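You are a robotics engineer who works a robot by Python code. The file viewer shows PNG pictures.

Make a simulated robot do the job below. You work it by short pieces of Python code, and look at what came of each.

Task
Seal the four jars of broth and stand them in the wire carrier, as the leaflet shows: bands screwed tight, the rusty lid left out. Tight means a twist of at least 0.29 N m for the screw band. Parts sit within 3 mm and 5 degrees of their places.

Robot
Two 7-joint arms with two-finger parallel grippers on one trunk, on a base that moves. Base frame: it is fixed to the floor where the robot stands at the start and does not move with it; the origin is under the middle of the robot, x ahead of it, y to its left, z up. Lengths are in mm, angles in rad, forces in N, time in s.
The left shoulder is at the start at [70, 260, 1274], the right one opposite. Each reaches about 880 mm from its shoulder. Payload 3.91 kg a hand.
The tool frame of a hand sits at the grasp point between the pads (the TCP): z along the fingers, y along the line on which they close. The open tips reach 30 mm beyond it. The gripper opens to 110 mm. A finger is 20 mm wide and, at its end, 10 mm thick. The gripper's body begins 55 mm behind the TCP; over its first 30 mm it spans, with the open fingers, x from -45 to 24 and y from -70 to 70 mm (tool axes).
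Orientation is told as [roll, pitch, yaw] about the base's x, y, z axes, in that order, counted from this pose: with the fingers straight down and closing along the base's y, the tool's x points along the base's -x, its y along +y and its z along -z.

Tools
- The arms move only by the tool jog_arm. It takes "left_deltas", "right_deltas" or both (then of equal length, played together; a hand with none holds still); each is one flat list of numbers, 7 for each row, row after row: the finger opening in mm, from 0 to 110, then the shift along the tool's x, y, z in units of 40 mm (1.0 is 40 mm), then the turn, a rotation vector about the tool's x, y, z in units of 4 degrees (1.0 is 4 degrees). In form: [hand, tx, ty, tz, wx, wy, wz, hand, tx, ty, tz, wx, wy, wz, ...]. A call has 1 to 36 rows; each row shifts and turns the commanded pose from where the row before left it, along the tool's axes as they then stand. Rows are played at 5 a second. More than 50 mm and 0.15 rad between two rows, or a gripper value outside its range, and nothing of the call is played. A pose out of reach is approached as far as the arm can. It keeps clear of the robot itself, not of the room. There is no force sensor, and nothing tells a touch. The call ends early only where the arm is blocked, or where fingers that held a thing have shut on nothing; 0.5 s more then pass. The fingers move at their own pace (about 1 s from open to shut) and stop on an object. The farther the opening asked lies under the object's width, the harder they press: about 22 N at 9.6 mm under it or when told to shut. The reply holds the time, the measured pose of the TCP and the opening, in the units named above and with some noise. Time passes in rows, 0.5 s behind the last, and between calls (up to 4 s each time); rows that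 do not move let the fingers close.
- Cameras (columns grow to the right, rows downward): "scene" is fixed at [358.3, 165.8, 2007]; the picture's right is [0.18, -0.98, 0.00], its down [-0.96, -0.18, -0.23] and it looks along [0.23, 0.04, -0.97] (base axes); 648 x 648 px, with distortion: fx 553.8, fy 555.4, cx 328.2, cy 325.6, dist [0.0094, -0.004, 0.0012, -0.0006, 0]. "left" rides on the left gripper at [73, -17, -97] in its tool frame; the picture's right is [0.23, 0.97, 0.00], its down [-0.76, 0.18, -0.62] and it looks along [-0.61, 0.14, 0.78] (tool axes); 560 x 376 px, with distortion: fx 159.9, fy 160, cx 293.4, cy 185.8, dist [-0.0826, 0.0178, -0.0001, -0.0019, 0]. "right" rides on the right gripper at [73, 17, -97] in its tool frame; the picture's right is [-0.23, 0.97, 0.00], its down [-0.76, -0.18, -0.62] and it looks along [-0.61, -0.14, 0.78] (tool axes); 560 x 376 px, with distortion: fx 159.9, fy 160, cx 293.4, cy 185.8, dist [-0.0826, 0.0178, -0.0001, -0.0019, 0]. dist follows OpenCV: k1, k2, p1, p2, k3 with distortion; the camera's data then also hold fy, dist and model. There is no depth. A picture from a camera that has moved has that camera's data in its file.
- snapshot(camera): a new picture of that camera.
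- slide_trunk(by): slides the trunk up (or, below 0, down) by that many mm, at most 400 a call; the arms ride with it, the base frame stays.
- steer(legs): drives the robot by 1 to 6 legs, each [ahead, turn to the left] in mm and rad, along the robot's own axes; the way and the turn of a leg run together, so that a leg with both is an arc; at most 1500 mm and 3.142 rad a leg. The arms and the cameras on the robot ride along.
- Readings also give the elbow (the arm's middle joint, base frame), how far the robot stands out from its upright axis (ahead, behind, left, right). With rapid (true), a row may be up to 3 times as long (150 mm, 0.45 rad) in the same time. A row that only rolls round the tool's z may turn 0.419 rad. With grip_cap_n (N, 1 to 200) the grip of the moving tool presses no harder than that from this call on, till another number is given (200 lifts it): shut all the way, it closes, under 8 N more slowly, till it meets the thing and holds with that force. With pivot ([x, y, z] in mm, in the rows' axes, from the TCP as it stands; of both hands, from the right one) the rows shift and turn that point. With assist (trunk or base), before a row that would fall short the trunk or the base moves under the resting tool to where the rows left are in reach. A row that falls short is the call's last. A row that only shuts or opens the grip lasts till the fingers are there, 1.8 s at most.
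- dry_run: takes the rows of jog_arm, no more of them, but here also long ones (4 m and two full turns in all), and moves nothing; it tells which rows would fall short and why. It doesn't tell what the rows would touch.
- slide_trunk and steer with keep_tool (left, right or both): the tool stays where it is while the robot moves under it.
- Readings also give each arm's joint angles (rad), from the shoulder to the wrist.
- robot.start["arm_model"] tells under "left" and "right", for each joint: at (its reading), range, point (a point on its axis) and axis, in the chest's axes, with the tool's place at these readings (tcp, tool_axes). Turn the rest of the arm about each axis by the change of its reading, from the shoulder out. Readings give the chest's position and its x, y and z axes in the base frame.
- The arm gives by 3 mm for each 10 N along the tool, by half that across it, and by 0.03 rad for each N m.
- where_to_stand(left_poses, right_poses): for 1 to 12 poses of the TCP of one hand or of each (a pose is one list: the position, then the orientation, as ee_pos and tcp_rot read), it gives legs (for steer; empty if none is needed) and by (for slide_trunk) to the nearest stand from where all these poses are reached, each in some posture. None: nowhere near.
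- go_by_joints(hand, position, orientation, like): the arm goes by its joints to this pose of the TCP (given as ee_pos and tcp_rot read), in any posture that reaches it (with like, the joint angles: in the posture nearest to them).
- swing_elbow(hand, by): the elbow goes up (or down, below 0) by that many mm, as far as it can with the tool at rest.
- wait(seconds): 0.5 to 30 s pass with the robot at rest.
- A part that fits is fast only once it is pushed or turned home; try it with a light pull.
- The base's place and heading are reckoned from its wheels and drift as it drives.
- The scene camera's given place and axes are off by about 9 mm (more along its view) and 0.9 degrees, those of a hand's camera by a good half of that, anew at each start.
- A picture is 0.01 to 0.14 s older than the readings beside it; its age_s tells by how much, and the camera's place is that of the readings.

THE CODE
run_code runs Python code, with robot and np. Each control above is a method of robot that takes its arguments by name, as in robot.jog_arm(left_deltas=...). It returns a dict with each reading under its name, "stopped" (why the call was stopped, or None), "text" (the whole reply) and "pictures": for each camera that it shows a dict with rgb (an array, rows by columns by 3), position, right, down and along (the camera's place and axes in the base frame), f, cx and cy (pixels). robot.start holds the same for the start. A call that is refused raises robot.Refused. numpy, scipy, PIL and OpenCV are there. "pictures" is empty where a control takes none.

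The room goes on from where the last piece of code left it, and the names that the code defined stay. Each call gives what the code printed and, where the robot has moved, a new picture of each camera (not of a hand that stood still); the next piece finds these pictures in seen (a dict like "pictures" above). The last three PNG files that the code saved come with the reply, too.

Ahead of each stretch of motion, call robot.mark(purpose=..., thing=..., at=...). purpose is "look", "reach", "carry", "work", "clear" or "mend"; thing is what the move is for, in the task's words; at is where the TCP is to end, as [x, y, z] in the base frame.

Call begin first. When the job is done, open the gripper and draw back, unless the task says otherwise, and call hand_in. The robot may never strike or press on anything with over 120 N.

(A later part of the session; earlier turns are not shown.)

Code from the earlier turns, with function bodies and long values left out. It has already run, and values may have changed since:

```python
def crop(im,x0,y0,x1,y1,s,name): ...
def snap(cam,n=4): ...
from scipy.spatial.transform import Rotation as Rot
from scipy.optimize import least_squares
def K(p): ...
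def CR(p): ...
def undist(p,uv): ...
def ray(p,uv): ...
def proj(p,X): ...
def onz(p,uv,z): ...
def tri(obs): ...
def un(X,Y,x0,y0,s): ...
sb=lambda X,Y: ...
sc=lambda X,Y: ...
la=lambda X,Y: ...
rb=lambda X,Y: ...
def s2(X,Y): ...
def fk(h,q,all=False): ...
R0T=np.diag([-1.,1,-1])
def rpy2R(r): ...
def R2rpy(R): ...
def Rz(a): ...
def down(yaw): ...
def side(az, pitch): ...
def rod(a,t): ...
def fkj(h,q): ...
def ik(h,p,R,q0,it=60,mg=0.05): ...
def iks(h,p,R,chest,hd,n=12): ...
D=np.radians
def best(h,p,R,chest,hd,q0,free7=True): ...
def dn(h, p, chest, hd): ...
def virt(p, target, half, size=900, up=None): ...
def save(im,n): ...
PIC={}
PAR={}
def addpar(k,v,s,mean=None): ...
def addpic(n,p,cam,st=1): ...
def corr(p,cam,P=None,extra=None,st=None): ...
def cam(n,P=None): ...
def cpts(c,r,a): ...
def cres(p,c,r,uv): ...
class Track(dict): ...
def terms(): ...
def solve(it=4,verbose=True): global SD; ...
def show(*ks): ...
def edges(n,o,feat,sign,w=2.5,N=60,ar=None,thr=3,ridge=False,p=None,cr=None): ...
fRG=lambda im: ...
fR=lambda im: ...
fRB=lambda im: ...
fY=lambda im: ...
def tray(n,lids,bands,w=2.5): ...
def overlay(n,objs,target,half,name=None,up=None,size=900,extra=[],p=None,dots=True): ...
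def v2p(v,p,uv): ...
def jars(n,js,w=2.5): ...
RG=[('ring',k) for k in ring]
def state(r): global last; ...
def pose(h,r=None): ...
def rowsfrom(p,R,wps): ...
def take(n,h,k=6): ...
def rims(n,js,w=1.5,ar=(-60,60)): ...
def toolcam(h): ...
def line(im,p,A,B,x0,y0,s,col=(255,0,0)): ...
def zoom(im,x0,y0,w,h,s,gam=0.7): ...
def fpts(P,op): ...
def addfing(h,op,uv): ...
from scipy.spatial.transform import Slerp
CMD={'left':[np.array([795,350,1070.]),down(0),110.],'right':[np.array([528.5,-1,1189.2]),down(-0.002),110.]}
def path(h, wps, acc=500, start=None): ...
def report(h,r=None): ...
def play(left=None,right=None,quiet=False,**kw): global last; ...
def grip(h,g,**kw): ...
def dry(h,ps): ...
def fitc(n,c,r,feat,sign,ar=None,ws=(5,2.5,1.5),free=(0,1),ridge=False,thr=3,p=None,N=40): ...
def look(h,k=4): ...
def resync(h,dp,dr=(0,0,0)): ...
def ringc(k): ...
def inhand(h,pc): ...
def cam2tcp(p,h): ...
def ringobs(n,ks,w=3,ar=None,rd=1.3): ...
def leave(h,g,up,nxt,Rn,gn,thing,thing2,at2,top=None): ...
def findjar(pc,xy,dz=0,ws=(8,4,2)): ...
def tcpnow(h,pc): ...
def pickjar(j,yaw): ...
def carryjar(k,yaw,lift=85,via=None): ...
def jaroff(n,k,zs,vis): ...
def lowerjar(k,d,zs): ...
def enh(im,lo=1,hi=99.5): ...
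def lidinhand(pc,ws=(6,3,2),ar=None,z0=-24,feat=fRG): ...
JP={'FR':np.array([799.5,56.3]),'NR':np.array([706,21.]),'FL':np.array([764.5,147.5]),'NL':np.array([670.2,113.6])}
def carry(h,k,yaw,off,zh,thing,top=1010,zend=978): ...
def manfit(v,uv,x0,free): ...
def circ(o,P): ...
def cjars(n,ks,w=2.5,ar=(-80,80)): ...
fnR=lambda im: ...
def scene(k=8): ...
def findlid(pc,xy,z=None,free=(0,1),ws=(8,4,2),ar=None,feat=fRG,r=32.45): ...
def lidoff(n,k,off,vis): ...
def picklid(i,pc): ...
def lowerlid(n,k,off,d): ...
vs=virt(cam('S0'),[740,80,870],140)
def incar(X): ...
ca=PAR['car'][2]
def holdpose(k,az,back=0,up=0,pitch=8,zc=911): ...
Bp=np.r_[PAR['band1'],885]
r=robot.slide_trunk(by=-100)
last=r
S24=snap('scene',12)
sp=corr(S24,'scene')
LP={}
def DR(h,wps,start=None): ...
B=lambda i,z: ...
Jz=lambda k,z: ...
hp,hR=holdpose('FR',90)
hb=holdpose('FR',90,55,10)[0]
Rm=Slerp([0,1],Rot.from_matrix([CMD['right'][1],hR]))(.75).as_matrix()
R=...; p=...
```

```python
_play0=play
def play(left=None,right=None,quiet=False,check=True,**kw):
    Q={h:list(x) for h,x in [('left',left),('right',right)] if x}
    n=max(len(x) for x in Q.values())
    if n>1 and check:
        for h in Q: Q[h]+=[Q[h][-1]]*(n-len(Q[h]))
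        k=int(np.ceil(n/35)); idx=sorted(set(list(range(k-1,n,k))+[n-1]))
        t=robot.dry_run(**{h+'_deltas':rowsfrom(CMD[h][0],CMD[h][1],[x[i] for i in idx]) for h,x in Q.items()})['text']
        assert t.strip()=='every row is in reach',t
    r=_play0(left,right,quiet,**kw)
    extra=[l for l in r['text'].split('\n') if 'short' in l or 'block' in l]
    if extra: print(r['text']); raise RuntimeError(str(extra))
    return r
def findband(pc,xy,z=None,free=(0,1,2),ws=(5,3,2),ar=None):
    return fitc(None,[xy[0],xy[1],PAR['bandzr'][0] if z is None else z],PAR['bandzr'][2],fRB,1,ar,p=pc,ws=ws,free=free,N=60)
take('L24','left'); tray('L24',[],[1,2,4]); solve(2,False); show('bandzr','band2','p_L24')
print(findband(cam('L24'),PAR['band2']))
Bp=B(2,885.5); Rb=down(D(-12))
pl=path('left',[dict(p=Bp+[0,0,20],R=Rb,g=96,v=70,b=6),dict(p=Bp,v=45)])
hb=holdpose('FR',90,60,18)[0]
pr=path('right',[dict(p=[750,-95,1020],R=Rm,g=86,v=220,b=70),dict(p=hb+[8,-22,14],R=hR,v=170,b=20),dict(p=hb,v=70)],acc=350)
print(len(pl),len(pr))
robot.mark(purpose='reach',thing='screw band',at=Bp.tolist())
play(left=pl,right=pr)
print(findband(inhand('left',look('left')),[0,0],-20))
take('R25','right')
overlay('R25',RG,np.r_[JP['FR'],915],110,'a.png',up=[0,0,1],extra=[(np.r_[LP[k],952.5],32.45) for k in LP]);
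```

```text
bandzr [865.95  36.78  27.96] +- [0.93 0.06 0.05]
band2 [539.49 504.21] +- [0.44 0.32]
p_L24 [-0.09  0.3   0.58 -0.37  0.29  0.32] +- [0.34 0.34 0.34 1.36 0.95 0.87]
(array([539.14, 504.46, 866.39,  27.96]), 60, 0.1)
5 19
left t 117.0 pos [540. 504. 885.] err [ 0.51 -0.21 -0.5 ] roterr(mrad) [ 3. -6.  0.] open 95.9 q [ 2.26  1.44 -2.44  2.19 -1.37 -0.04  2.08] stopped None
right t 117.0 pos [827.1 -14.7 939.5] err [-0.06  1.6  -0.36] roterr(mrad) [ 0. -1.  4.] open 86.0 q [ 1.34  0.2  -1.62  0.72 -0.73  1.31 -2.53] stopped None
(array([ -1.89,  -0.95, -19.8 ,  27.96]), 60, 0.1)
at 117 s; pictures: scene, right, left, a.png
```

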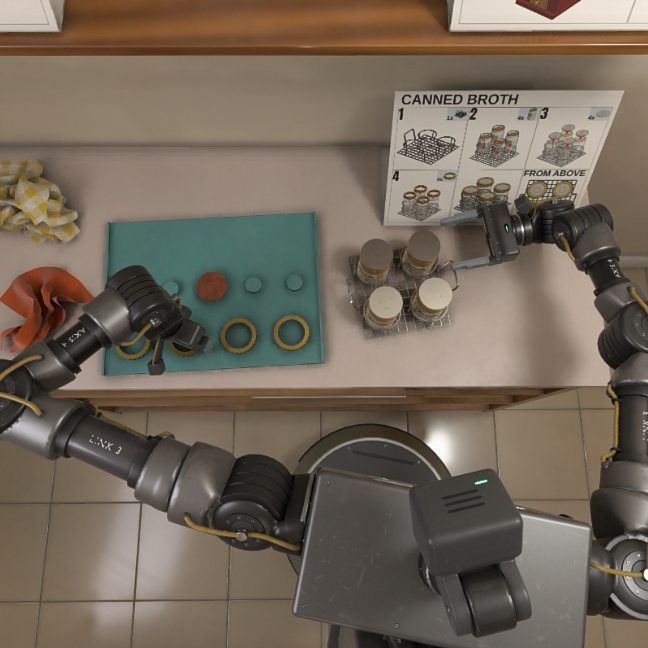

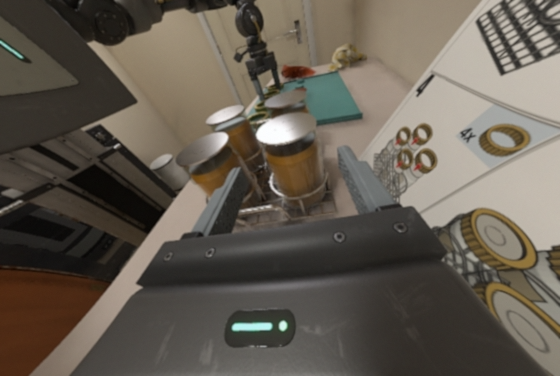

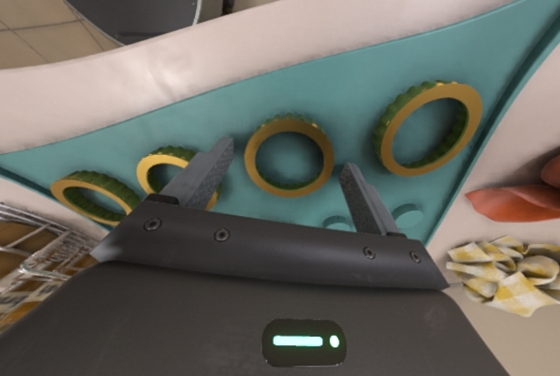

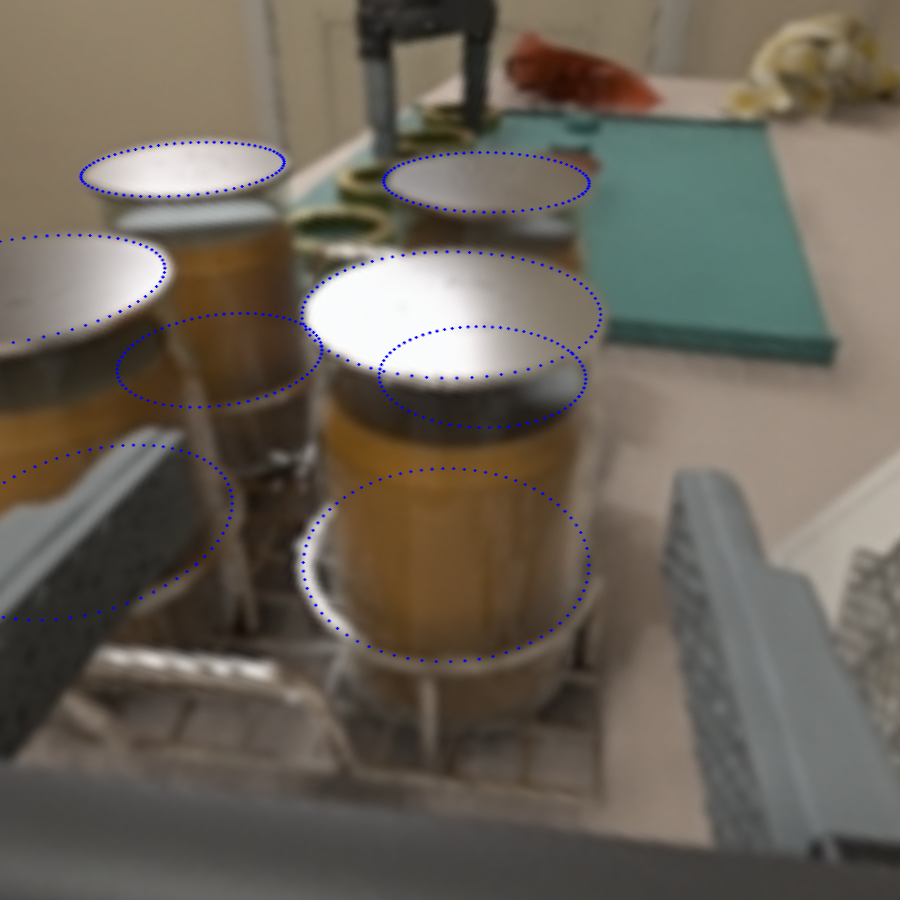

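```python
v=virt(cam('R25'),np.r_[JP['FR'],915],110,900,[0,0,1])
X,e=tri([(v,np.array([300,684.])),(vs,np.array([755,228.]))]); print('handle',incar(X),e)
print(manfit(v,[(304,318),(606,320),(455,252),(455,381),(350,270),(560,272),(350,362),(560,362)],np.r_[LP['FR'],952.5,32.45],(0,1,2)),LP['FR'])
print(manfit(v,[(305,560),(340,628),(400,661),(470,668),(540,648),(592,595)],np.r_[ringc('FR'),37.8],(0,1)),ringc('FR'))
print(manfit(v,[(305,560),(340,628),(400,661),(470,668),(540,648),(592,595)],np.r_[ringc('FR'),37.8],(0,1,2)),ringc('FR'))
print(cam2tcp(cam('R25'),'right')[0]); show('m_right')
save(virt(cam('R25'),[960,-80,950],130,900,[0,0,1])['rgb'],'a.png')
save(enh(virt(look('left',10),B(1,858),55,700,[0,0,1])['rgb']),'b.png')
```

```text
handle [  27.96 -115.42  901.89] [array([-14.4,   6. ]), array([-7.4, -5.5])]
(array([800.83,  56.18, 952.86,  32.45]), array([-0.02, -0.56, -0.46, -0.45, -0.19,  1.06,  0.31,  0.58])) [799.28  57.31]
(array([801.03,  54.64, 881.95,  37.8 ]), array([-3.6 ,  2.6 ,  0.21, -0.93, -0.62, -1.22])) [798.71  55.64 881.95]
(array([802.23,  52.63, 884.91,  37.8 ]), array([-1.33,  2.65, -0.42, -1.52, -0.51,  0.87])) [798.71  55.64 881.95]
[827.79 -14.84 939.86]
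m_right [ 2.93 -1.38 -0.89 11.66  2.43 -2.69] +- [0.45 0.48 1.05 1.83 1.3  1.12]
code8:14: RuntimeWarning: overflow encountered in cast
  uv=proj(p,X).reshape(size,size,2).astype(np.float32)
at 117 s; pictures: a.png, b.png
```

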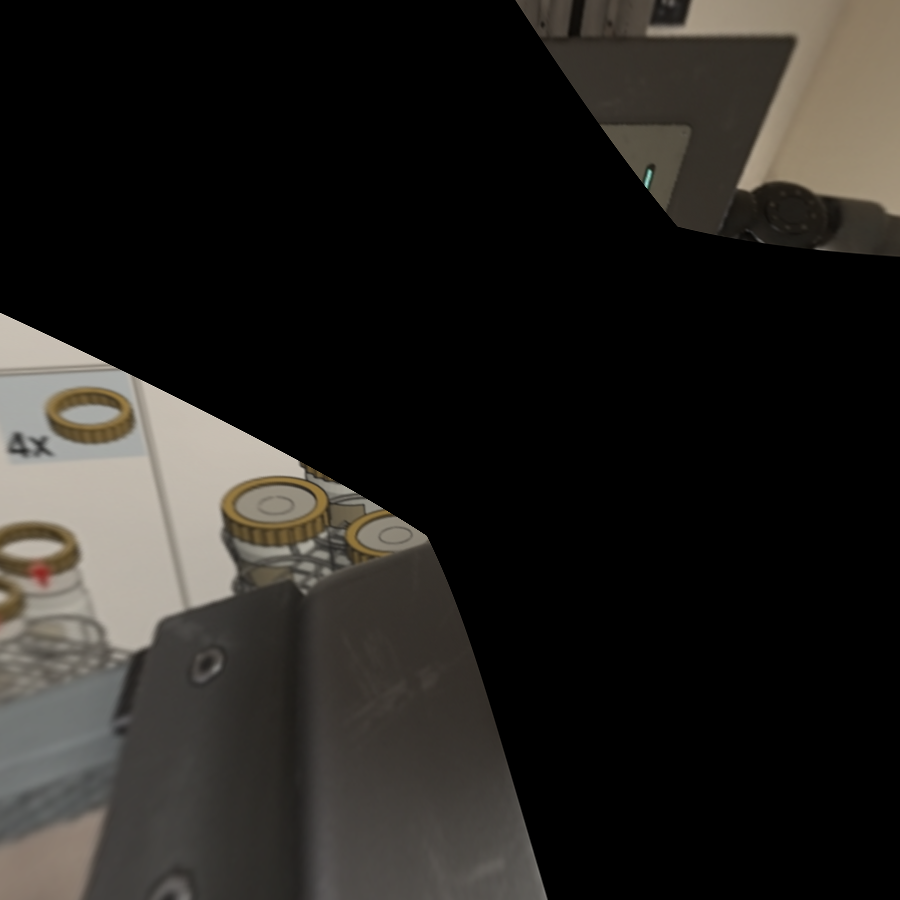

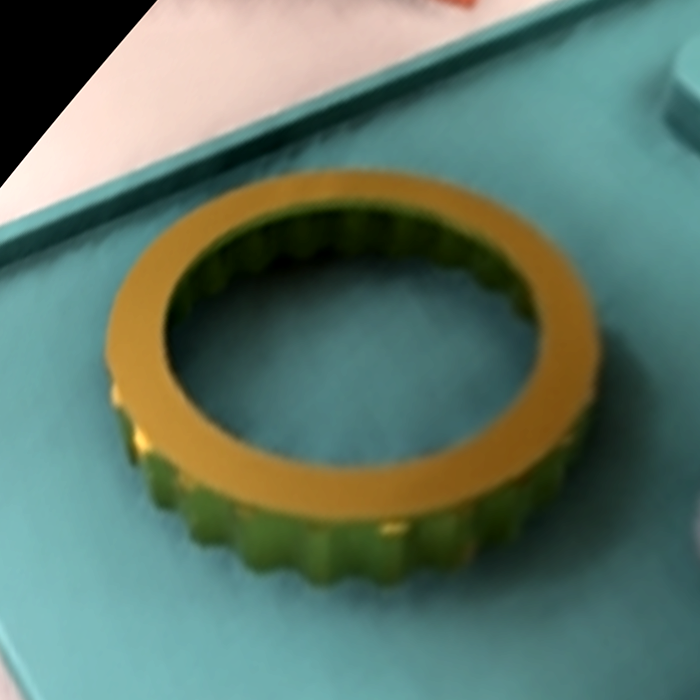

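```python
RO=np.array([1.4,-2.4,0])
hp,hR=holdpose('FR',90); hp=hp+RO
pr=path('right',[dict(p=holdpose('FR',90,25,4)[0]+RO,v=70,b=12),dict(p=hp,v=45)])
T=CMD['left'][0]+Rz(D(-12))@[-1.7,-.8,0]
pl=[(T,Rb,96)]+[(T,Rb,50)]*(len(pr)-1)
robot.mark(purpose='reach',thing='jar of broth',at=hp.tolist())
play(left=pl,right=pr,grip_cap_n=200)
a=findband(inhand('left',look('left')),[0,0],-20); print(a)
take('R26','right'); print(cam2tcp(cam('R26'),'right')[0])
overlay('R26',RG,np.r_[JP['FR'],925],80,'a.png',up=[0,0,1],extra=[(np.r_[LP[k]+[1.7,-1.1],952.5],32.45) for k in LP]);
```

```text
left t 118.8 pos [539.2 505.6 884.7] err [ 1.54  1.82 -0.8 ] roterr(mrad) [ 3. -6.  0.] open 72.6 q [ 2.26  1.44 -2.44  2.2  -1.37 -0.04  2.08] stopped None
right t 118.8 pos [808.3  39.3 915.3] err [0.85 2.46 1.79] roterr(mrad) [-1. -3.  1.] open 86.0 q [ 1.27  0.13 -1.55  0.74 -0.74  1.18 -2.56] stopped None
(array([  0.3 ,  -0.14, -19.59,  27.96]), 60, 0.1)
[807.95  37.57 914.51]
at 119 s; pictures: scene, right, left, a.png
```

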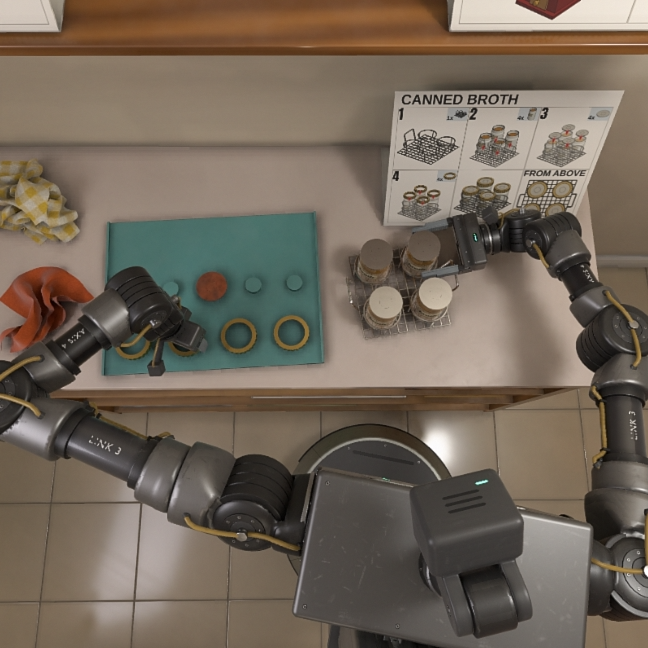

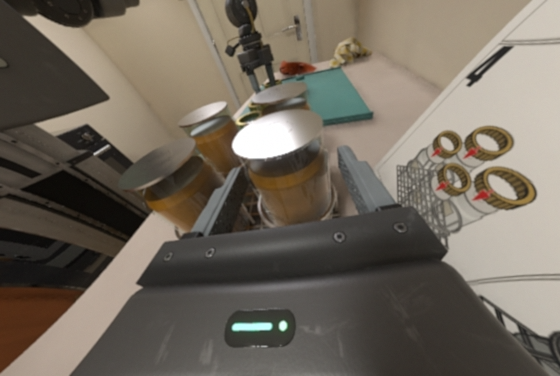

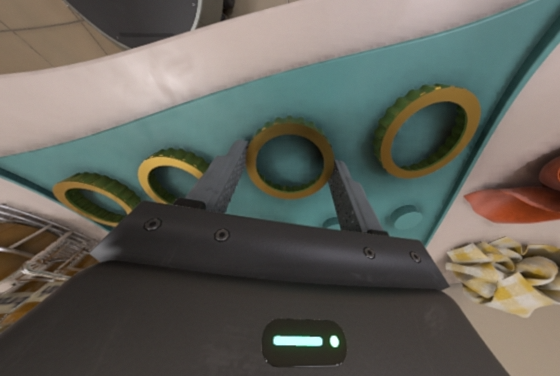

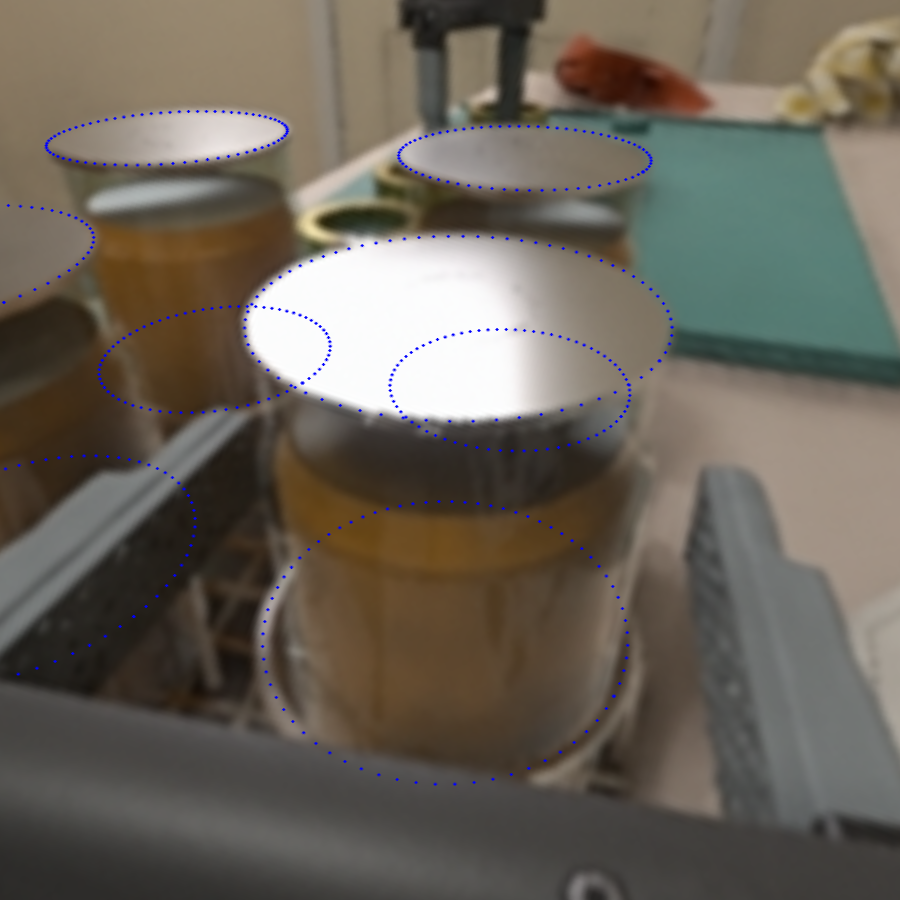

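```python
boff=a[0][:3].copy()
pl=carry('left','FR',-3,boff,995,'screw band',top=1020,zend=976)
pr=[(hp,hR,g) for g in [80,76,72,68,64,58,45]]
play(left=pl,right=pr,grip_cap_n=200)
print([l for l in last['text'].split('\n') if 'allow' in l])
take('L27','left'); take('R27','right'); pc=cam('L27'); t,R=cam2tcp(pc,'left'); print(t)
print(findband(inhand('left',pc),[0,0],-20,ws=(3,2)))
overlay('L27',RG,np.r_[JP['FR']+[-25,15],950],110,'a.png',extra=[(np.r_[LP[k],952.5],32.45) for k in LP])
overlay('R27',[],np.r_[JP['FR'],950],70,'b.png',up=[0,0,1],extra=[(np.r_[LP[k]+[1.7,-1.1],952.5],32.45) for k in ['FR','NR']]+[(t+[1.7,-1.1,zz],36.8) for zz in (-19.6,-34)]);
```

```text
left t 122.8 pos [800.   56.4 993. ] err [ 0.58  0.35 -2.  ] roterr(mrad) [-0. -6.  5.] open 72.6 q [ 1.98 -0.01 -2.09  1.29 -1.17  0.53  2.82] stopped None
right t 122.8 pos [807.8  38.7 914.9] err [0.35 1.86 1.39] roterr(mrad) [ 1. -1.  2.] open 66.9 q [ 1.27  0.13 -1.55  0.73 -0.74  1.18 -2.55] stopped None
["left joints allow a turn about the tool's z of: [6.109, -0.175]", "right joints allow a turn about the tool's z of: [5.934, -2.094]"]
[800.89  58.23 993.32]
(array([  0.06,  -0.11, -19.15,  27.96]), 51, 0.18)
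at 123 s; pictures: scene, right, left, a.png, b.png
```

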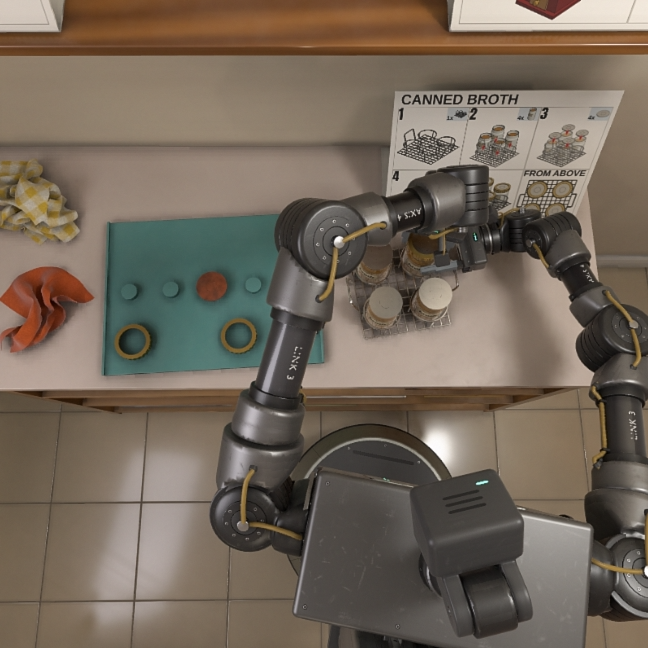

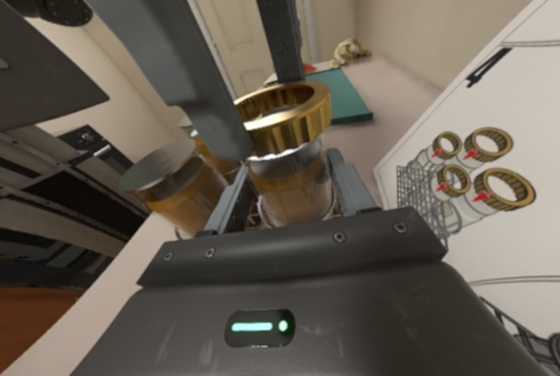

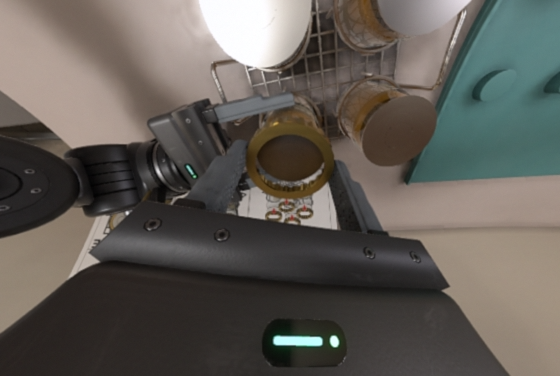

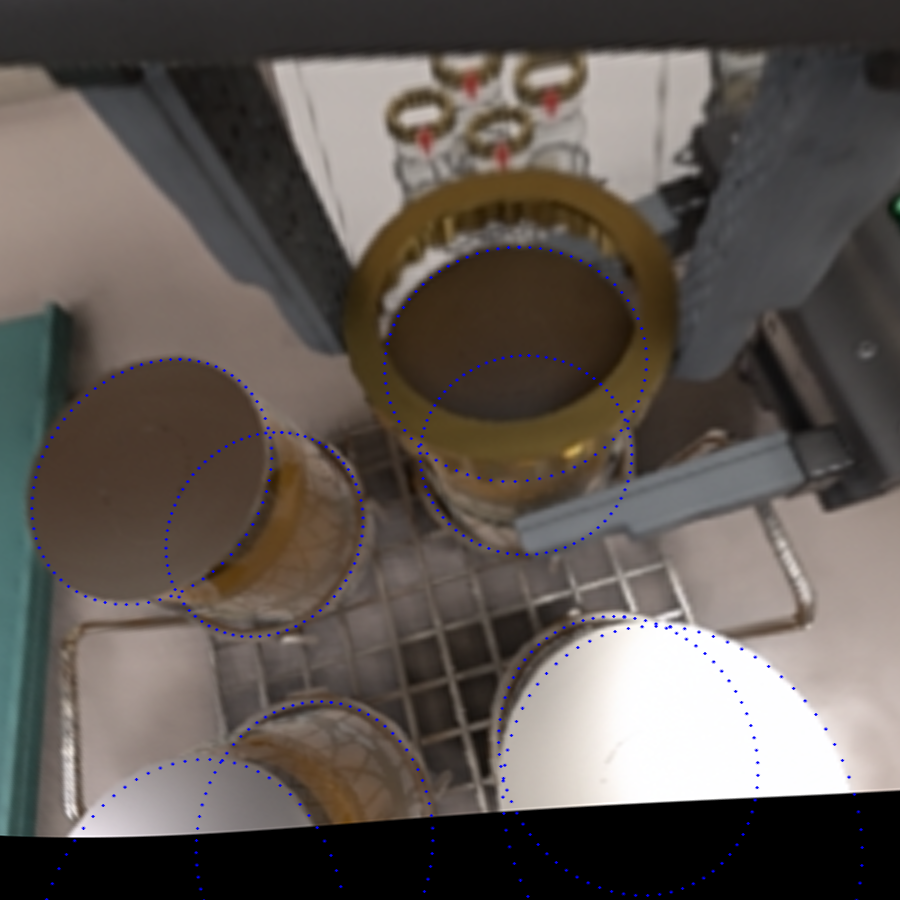

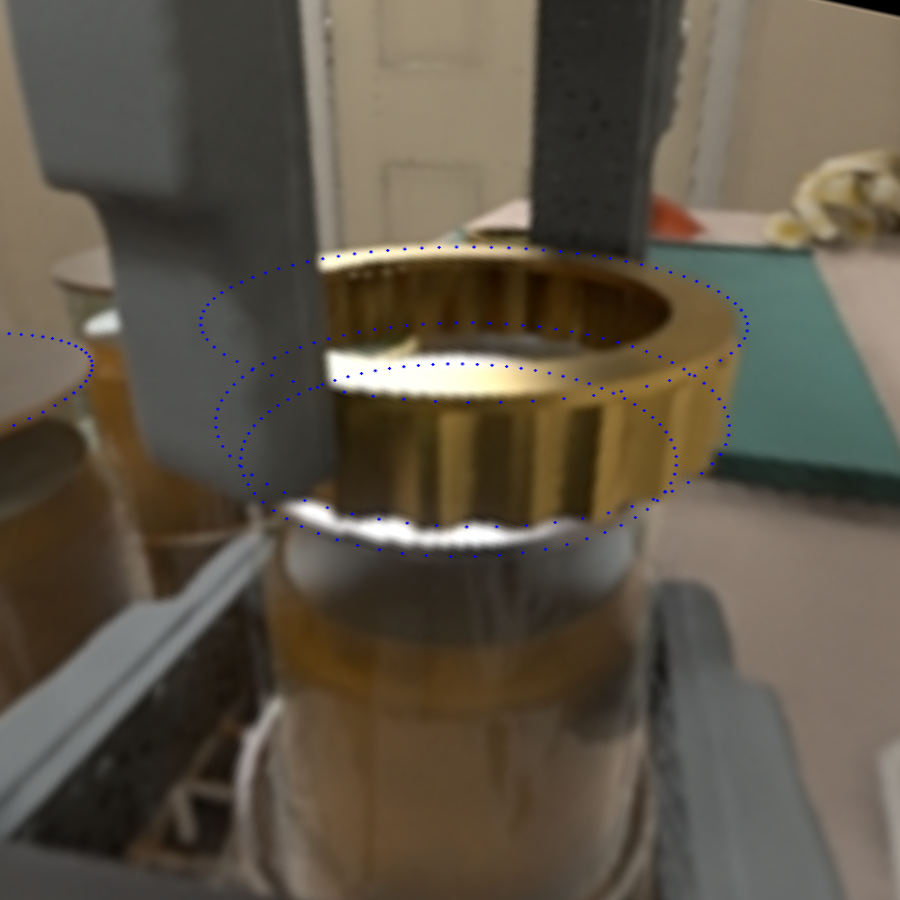

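```python
def bandoff(h,pc,k,boff,feat=fY,ar=(-55,70)):
    t,R=cam2tcp(pc,h); c=t+R@R0T@boff
    a=fitc(None,np.r_[LP[k],952.5],32.45,feat,1,ar,p=pc,ws=(3,2))
    print('band',c,'lid',a,'was',LP[k]); return a[0][:2]-c[:2]
boff=np.array([0.2,-0.1,-19.4])
d=bandoff('left',pc,'FR',boff); print(d, findlid(pc,LP['FL'],952.5,ar=(-40,70),ws=(3,2)),LP['FL'])
d=d+0.5*(JP['FR']-LP['FR']); print(d); assert np.linalg.norm(d)<3.5
T=CMD['left'][0]+[d[0],d[1],0]; T[2]=979
play(left=path('left',[dict(p=[T[0],T[1],991],v=15,b=1),dict(p=T,v=15)]))
pc=look('left'); print(cam2tcp(pc,'left')[0],findband(inhand('left',pc),[0,0],-20,ws=(3,2)))
rp=look('right'); report('right')
overlay(None,[],np.r_[JP['FR'],950],70,'b.png',up=[0,0,1],p=rp,extra=[(np.r_[JP['FR']+[1.7,-1.1],zz],36.8) for zz in (954.3,940)]);
```

```text
band [801.2   58.12 973.93] lid (array([800.08,  58.28, 952.5 ,  32.45]), 40, 0.1) was [799.28  57.31]
[-1.12  0.16] (array([764.66, 149.11, 952.5 ,  32.45]), 50, 0.12) [763.74 147.13]
[-0.91 -0.55]
left t 124.6 pos [798.7  54.2 985.6] err [ 0.19 -1.31  6.6 ] roterr(mrad) [  5. -11.   3.] open 72.6 q [ 1.95 -0.01 -2.07  1.28 -1.2   0.5   2.81] stopped None
[799.09  54.59 985.4 ] (array([  1.06,  -0.27, -19.76,  27.96]), 60, 0.37)
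right t 124.6 pos [807.5  38.8 914.9] err [0.05 1.96 1.39] roterr(mrad) [-2. -4.  1.] open 66.9 q [ 1.27  0.13 -1.55  0.73 -0.74  1.18 -2.55] stopped None
at 125 s; pictures: scene, left, b.png
```

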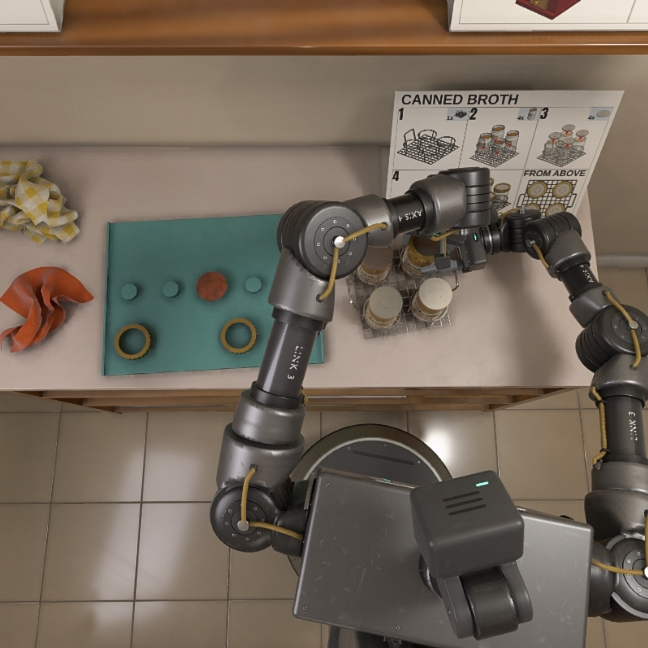

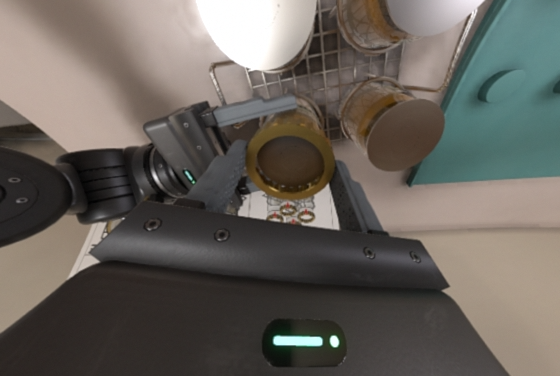

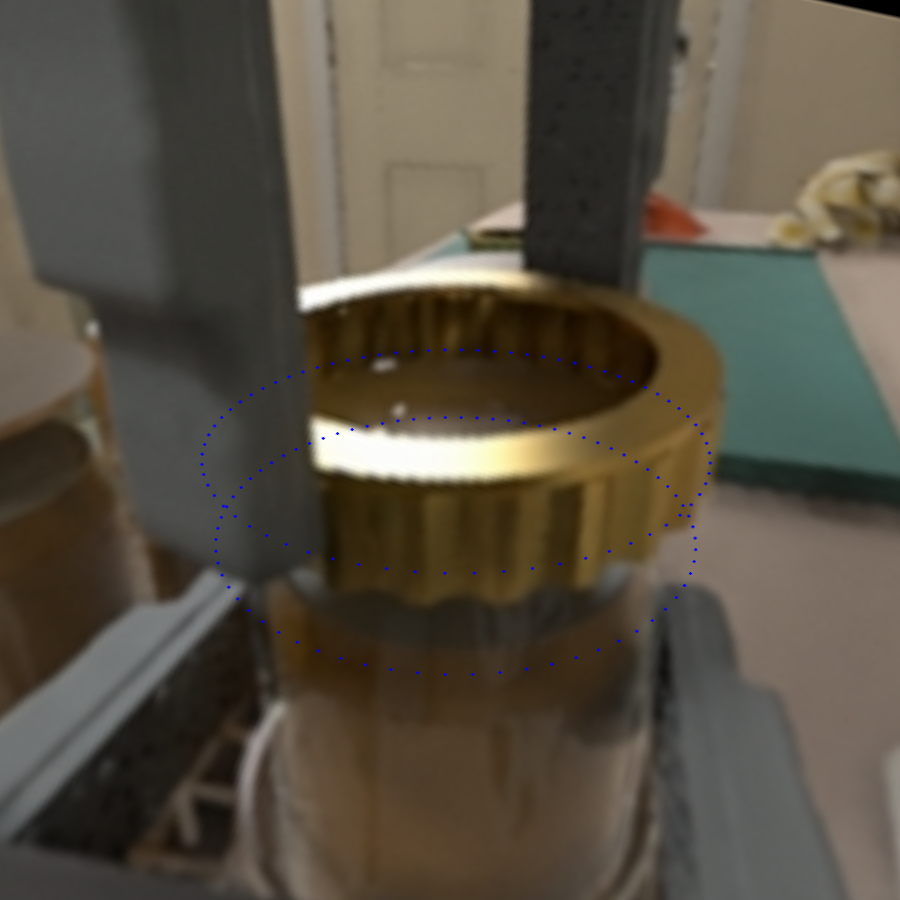

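```python
def fit3d(p,uvs,c0,free_r=False):
    # uvs: list of (uv, radius, dz) on one rigid ring; gives centre and tilt
    def f(x):
        Rt=Rot.from_rotvec([x[3],x[4],0]).as_matrix(); q=dict(p)
        q['position']=Rt.T@(p['position']-x[:3])
        for k in ['right','down','along']: q[k]=Rt.T@p[k]
        return np.concatenate([cres(q,np.array([0,0,dz]),r,uv) for uv,r,dz in uvs])
    s=least_squares(f,np.r_[c0,0,0],loss='cauchy',f_scale=.4,x_scale=[1,1,1,.02,.02]); return s.x[:3],np.degrees(s.x[3:]),round(float(np.median(np.abs(s.fun))),2)
def band3d(h,pc,z0=-19.5):
    q=inhand(h,pc); c=np.array([0,0,z0])
    ui=edges(None,None,fRB,1,3,p=q,cr=(c,27.96),ar=(90,270)); uo=edges(None,None,fRB,-1,3,p=q,cr=(c,36.9),ar=(-95,95),N=80)
    return fit3d(q,[(ui,27.96,0),(uo,36.9,0)],c)
print(band3d('left',cam('L27')),band3d('left',pc))
for p_ in [cam('L27'),pc]:
    t,R=cam2tcp(p_,'left'); a=findlid(p_,LP['FL'],952.5,ar=(-110,110),ws=(3,2),feat=lambda im:-im[...,2],free=(0,1,2)); b=findlid(p_,LP['NR'],952.5,ws=(3,2),feat=fY,free=(0,1))
    print(t,R2rpy(R)*1e3,a,b,LP['FL'],LP['NR'])
q0=inhand('left',cam('L27')); q1=inhand('left',pc)
save(np.hstack([enh(virt(q,[0,0,-25],55,700)['rgb'],1,90) for q in (q0,q1)]),'a.png')
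```

```text
(array([  0.7 ,  -0.05, -21.11]), array([-0.37,  0.3 ]), 0.18) (array([  0.69,  -0.31, -19.07]), array([2.26, 1.88]), 0.15)
[800.89  58.23 993.32] [  0.03  -5.78 -48.3 ] (array([764.54, 149.48, 951.94,  32.45]), 49, 0.1) (array([706.31,  21.6 , 952.5 ,  32.45]), 28, 0.22) [763.74 147.13] [705.14  20.66]
[799.09  54.59 985.4 ] [  6.11  -9.4  -49.76] (array([763.62, 148.23, 951.83,  32.45]), 50, 0.1) (array([705.23,  20.59, 952.5 ,  32.45]), 29, 0.12) [763.74 147.13] [705.14  20.66]
at 125 s; pictures: a.png
```

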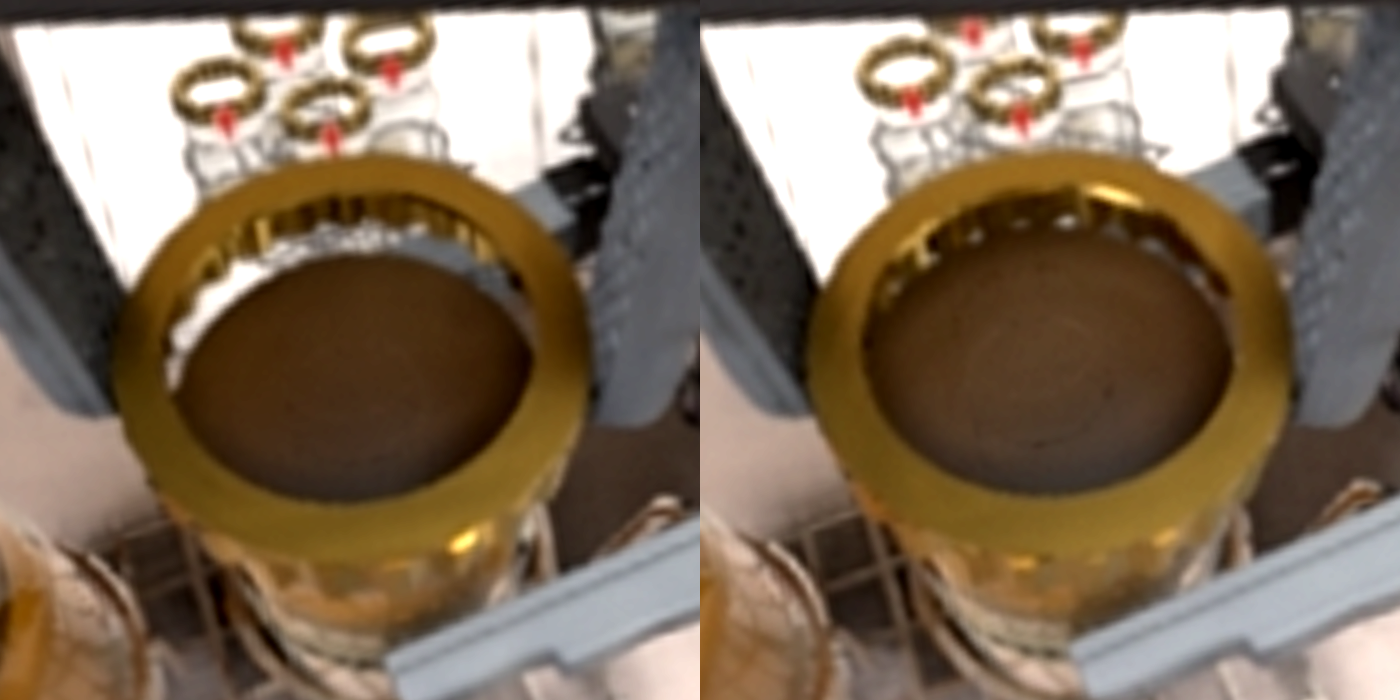

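```python
v=virt(rp,np.r_[JP['FR'],950],70,900,[0,0,1])
uo=np.array([(320,470),(450,483),(600,470),(690,435),(724,385),(640,291),(520,271),(420,272),(310,292)],float); ui=np.array([(657,360),(600,310),(450,288),(320,310),(450,435),(580,416),(330,423)],float)
print(fit3d(v,[(ui,27.96,0),(uo,36.9,0)],np.r_[JP['FR'],966]))
T=CMD['left'][0]+[0,1.3,0]; T[2]=990
robot.mark(purpose='mend',thing='screw band',at=[T[0],T[1],977])
play(left=path('left',[dict(p=CMD['left'][0]+[0,0,8],v=25,b=2),dict(p=T,v=20)]))
pc=look('left',8); rp=look('right',8); print(band3d('left',pc))
t,R=cam2tcp(pc,'left'); a=findlid(pc,LP['FL'],952.5,ar=(-110,110),ws=(3,2),feat=lambda im:-im[...,2],free=(0,1,2)); b=findlid(pc,LP['NR'],952.5,ws=(3,2),feat=fY,free=(0,1)); print(t,a,b)
save(enh(virt(inhand('left',pc),[0,0,-25],55,800)['rgb'],1,90),'a.png')
v=virt(rp,np.r_[JP['FR'],950],70,900,[0,0,1]); save(v['rgb'],'b.png')
```

```text
(array([800.96,  56.86, 966.5 ]), array([3.47, 1.94]), 1.35)
left t 125.6 pos [800.6  57.  990.2] err [2.09 0.19 0.2 ] roterr(mrad) [ 1. -3.  2.] open 72.5 q [ 1.96  0.   -2.06  1.29 -1.21  0.51  2.8 ] stopped None
(array([  0.73,  -0.29, -19.02]), array([2.39, 1.86]), 0.15)
[799.3   56.93 990.  ] (array([765.12, 148.01, 953.02,  32.45]), 47, 0.1) (array([707.01,  20.14, 952.5 ,  32.45]), 27, 0.24)
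at 126 s; pictures: scene, left, a.png, b.png
```

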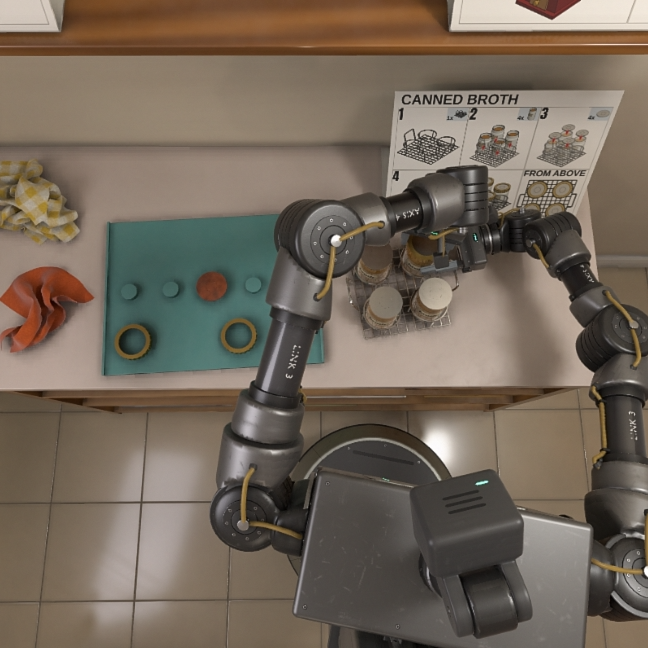

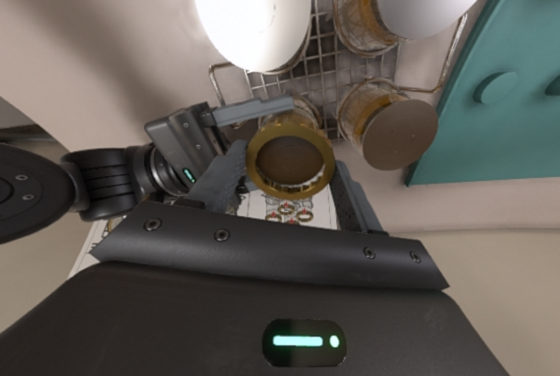

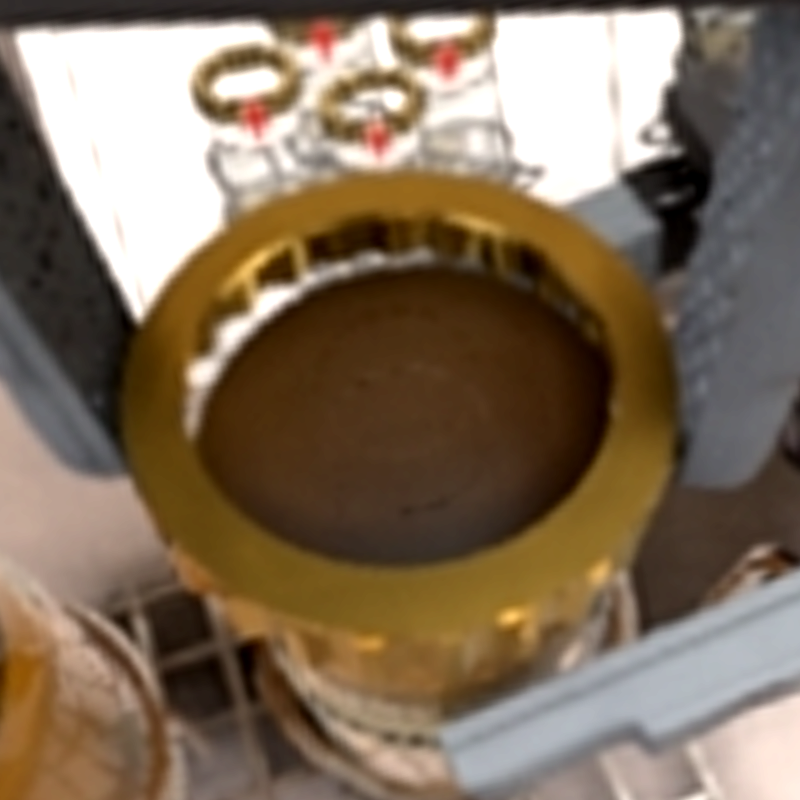

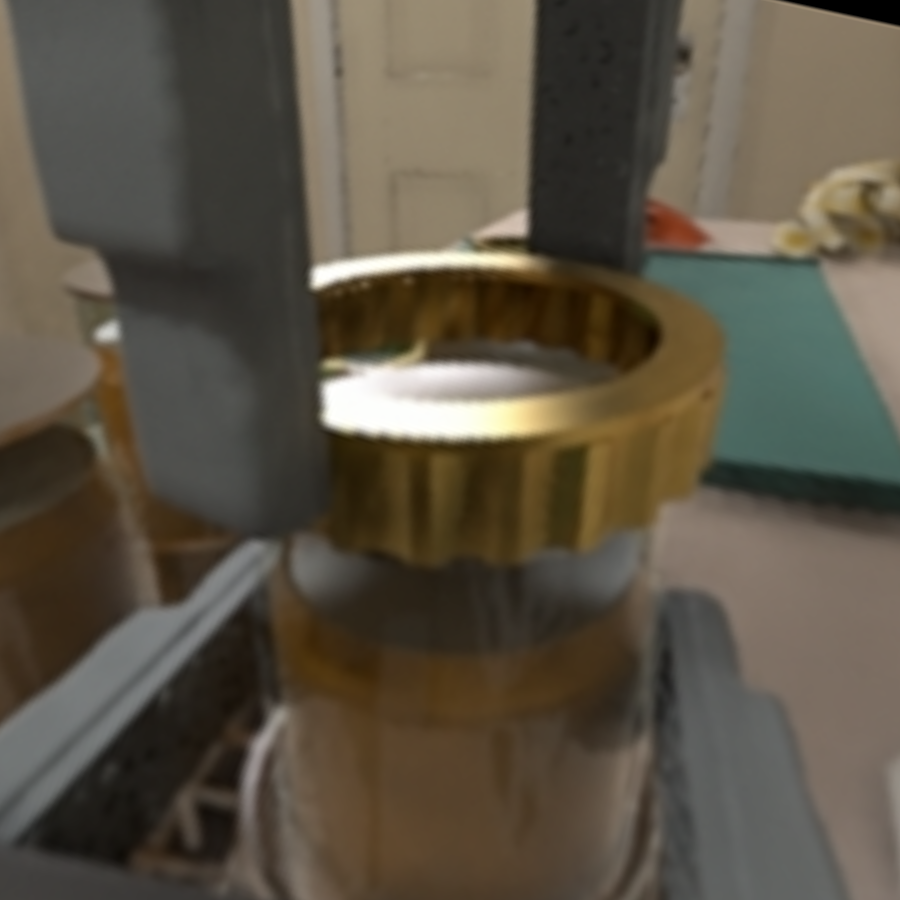

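```python
q=inhand('left',pc); a=fitc(None,[0,0,-37.4],32.45,fY,1,(-35,85),p=q,ws=(3,2)); print(a)
bb=np.array([0,0.4,-33]); Rw=CMD['left'][1]@R0T
d=Rw@np.r_[a[0][:2]-bb[:2],0]; print(d)
piv=CMD['left'][0]+Rw@bb
Rt=Rot.from_rotvec(Rw@D([-2.6,-1.7,0])).as_matrix(); Rn=Rt@CMD['left'][1]
T=piv+d-Rt@Rw@bb; print(T)
play(left=path('left',[dict(p=T,R=Rn,v=40,b=1),dict(p=T-[0,0,8],v=12)]))
pc=look('left',8); rp=look('right',8); print(band3d('left',pc)); print(cam2tcp(pc,'left')[0])
save(enh(virt(inhand('left',pc),[0,0,-25],55,700)['rgb'],1,90),'a.png')
v=virt(rp,np.r_[JP['FR'],950],70,900,[0,0,1]); save(v['rgb'],'b.png')
```

```text
(array([  0.94,  -0.26, -37.4 ,  32.45]), 39, 0.11)
[ 0.9  -0.71  0.  ]
[798.52  57.64 989.97]
left t 127.3 pos [799.   56.8 981.2] err [ 0.48 -0.84 -0.77] roterr(mrad) [ 3. -5.  3.] open 72.6 q [ 1.94  0.05 -2.03  1.35 -1.17  0.43  2.84] stopped None
(array([  1.44,  -0.26, -18.96]), array([1.94, 8.86]), 0.1)
[800.89  56.44 982.94]
at 127 s; pictures: scene, left, a.png, b.png
```

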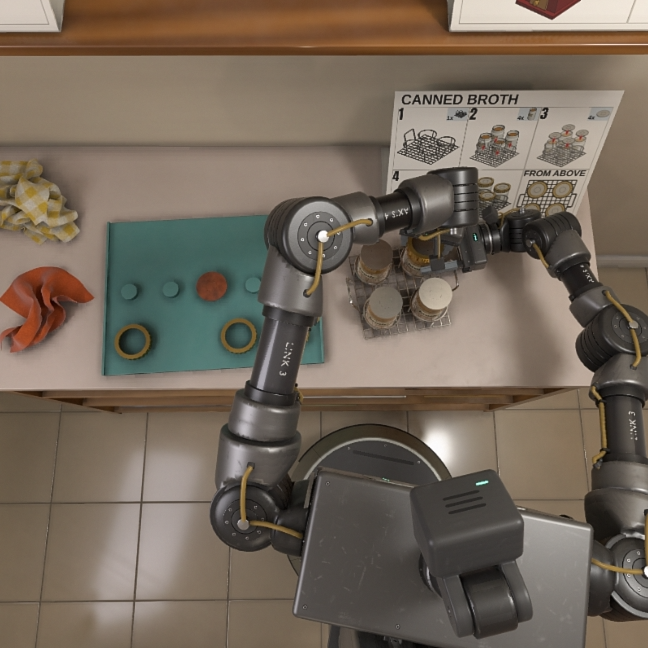

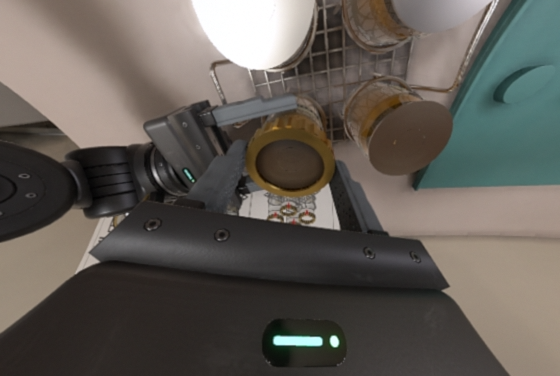

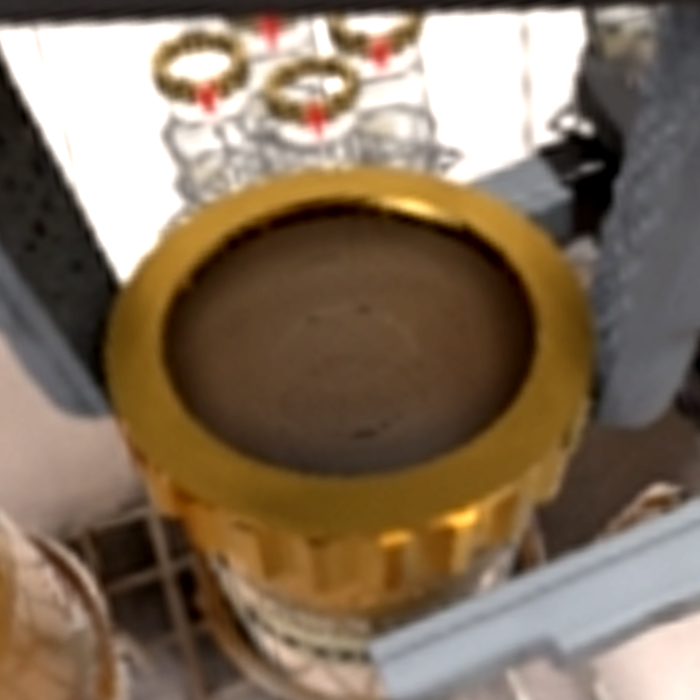

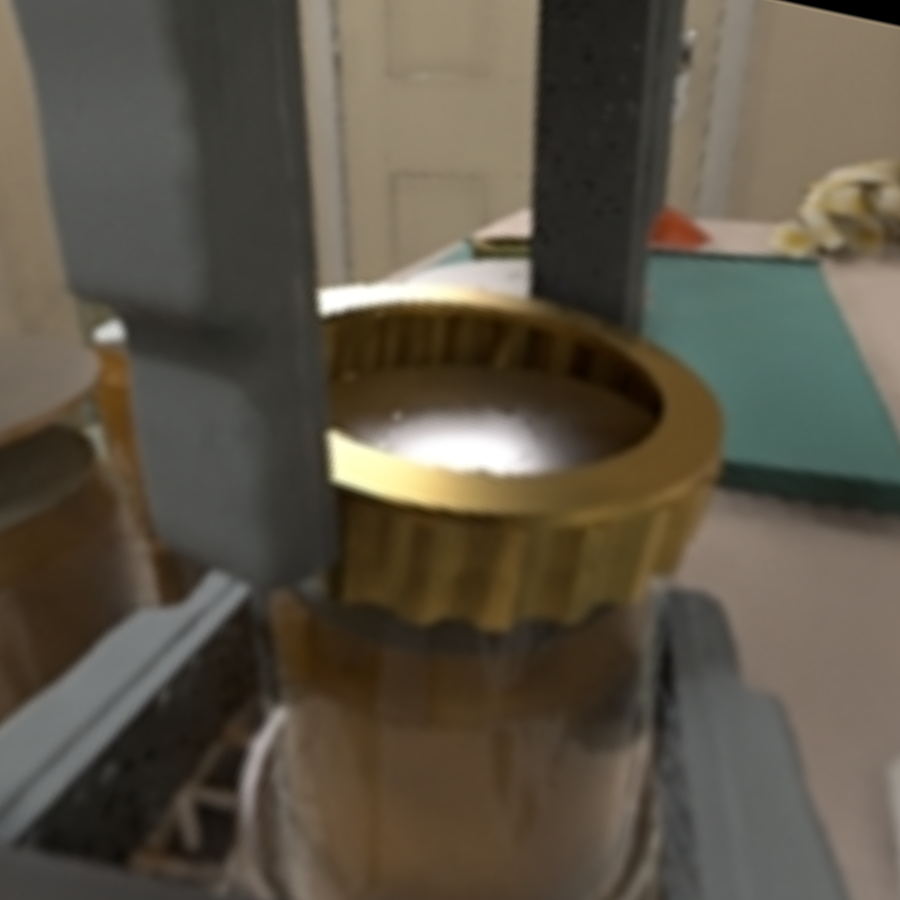

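```python
RC=cam('R27')
def withimg(p,src): q=dict(p); q['rgb']=src['rgb']; return q
def remapv(v,src,uv): return proj(src,v['position']+100*ray(v,np.array(uv,float)))
uo=remapv(v,rp,[(340,485),(430,510),(540,518),(650,502),(710,465),(723,432),(680,370),(560,310),(430,287),(330,288)]); ui=remapv(v,rp,[(335,432),(400,461),(500,476),(600,462),(662,408),(600,343),(500,311),(400,304),(330,313)])
c,tl,e=fit3d(RC,[(ui,27.96,0),(uo,36.9,0)],np.r_[JP['FR'],963]); print(c,tl,e,'bottom',c+Rot.from_rotvec(D(np.r_[tl,0])).apply([0,0,-14.4]))
p26=withimg(RC,PIC['R26'][0]); a=findlid(p26,LP['FR']+[1.7,-1.1],952.5,ws=(3,2),feat=fY,free=(0,1,2),ar=[(-70,140)]); print(a)
print(findlid(p26,LP['FR']+[1.7,-1.1],952.5,ws=(3,2),feat=fY,free=(0,1,2)))
A=overlay(None,[],np.r_[JP['FR'],950],55,None,up=[0,0,1],size=700,p=p26,extra=[(a[0][:3],32.45)])
B_=overlay(None,[],np.r_[JP['FR'],950],55,None,up=[0,0,1],size=700,p=withimg(RC,rp),extra=[(a[0][:3],32.45)])
C=overlay(None,[],np.r_[JP['FR'],950],55,None,up=[0,0,1],size=700,p=RC,extra=[(a[0][:3],32.45)])
save(np.hstack([A,B_]),'a.png'); save(C,'b.png')
save(enh(virt(inhand('left',pc),[-30,0,-35],32,800)['rgb'],1,99),'c.png')
```

```text
[801.39  56.59 964.4 ] [-0.11  8.31] 0.15 bottom [799.31  56.57 950.15]
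(array([800.46,  56.52, 954.86,  32.45]), 58, 0.13)
(array([800.44,  56.5 , 954.8 ,  32.45]), 50, 0.13)
at 127 s; pictures: a.png, b.png, c.png
```

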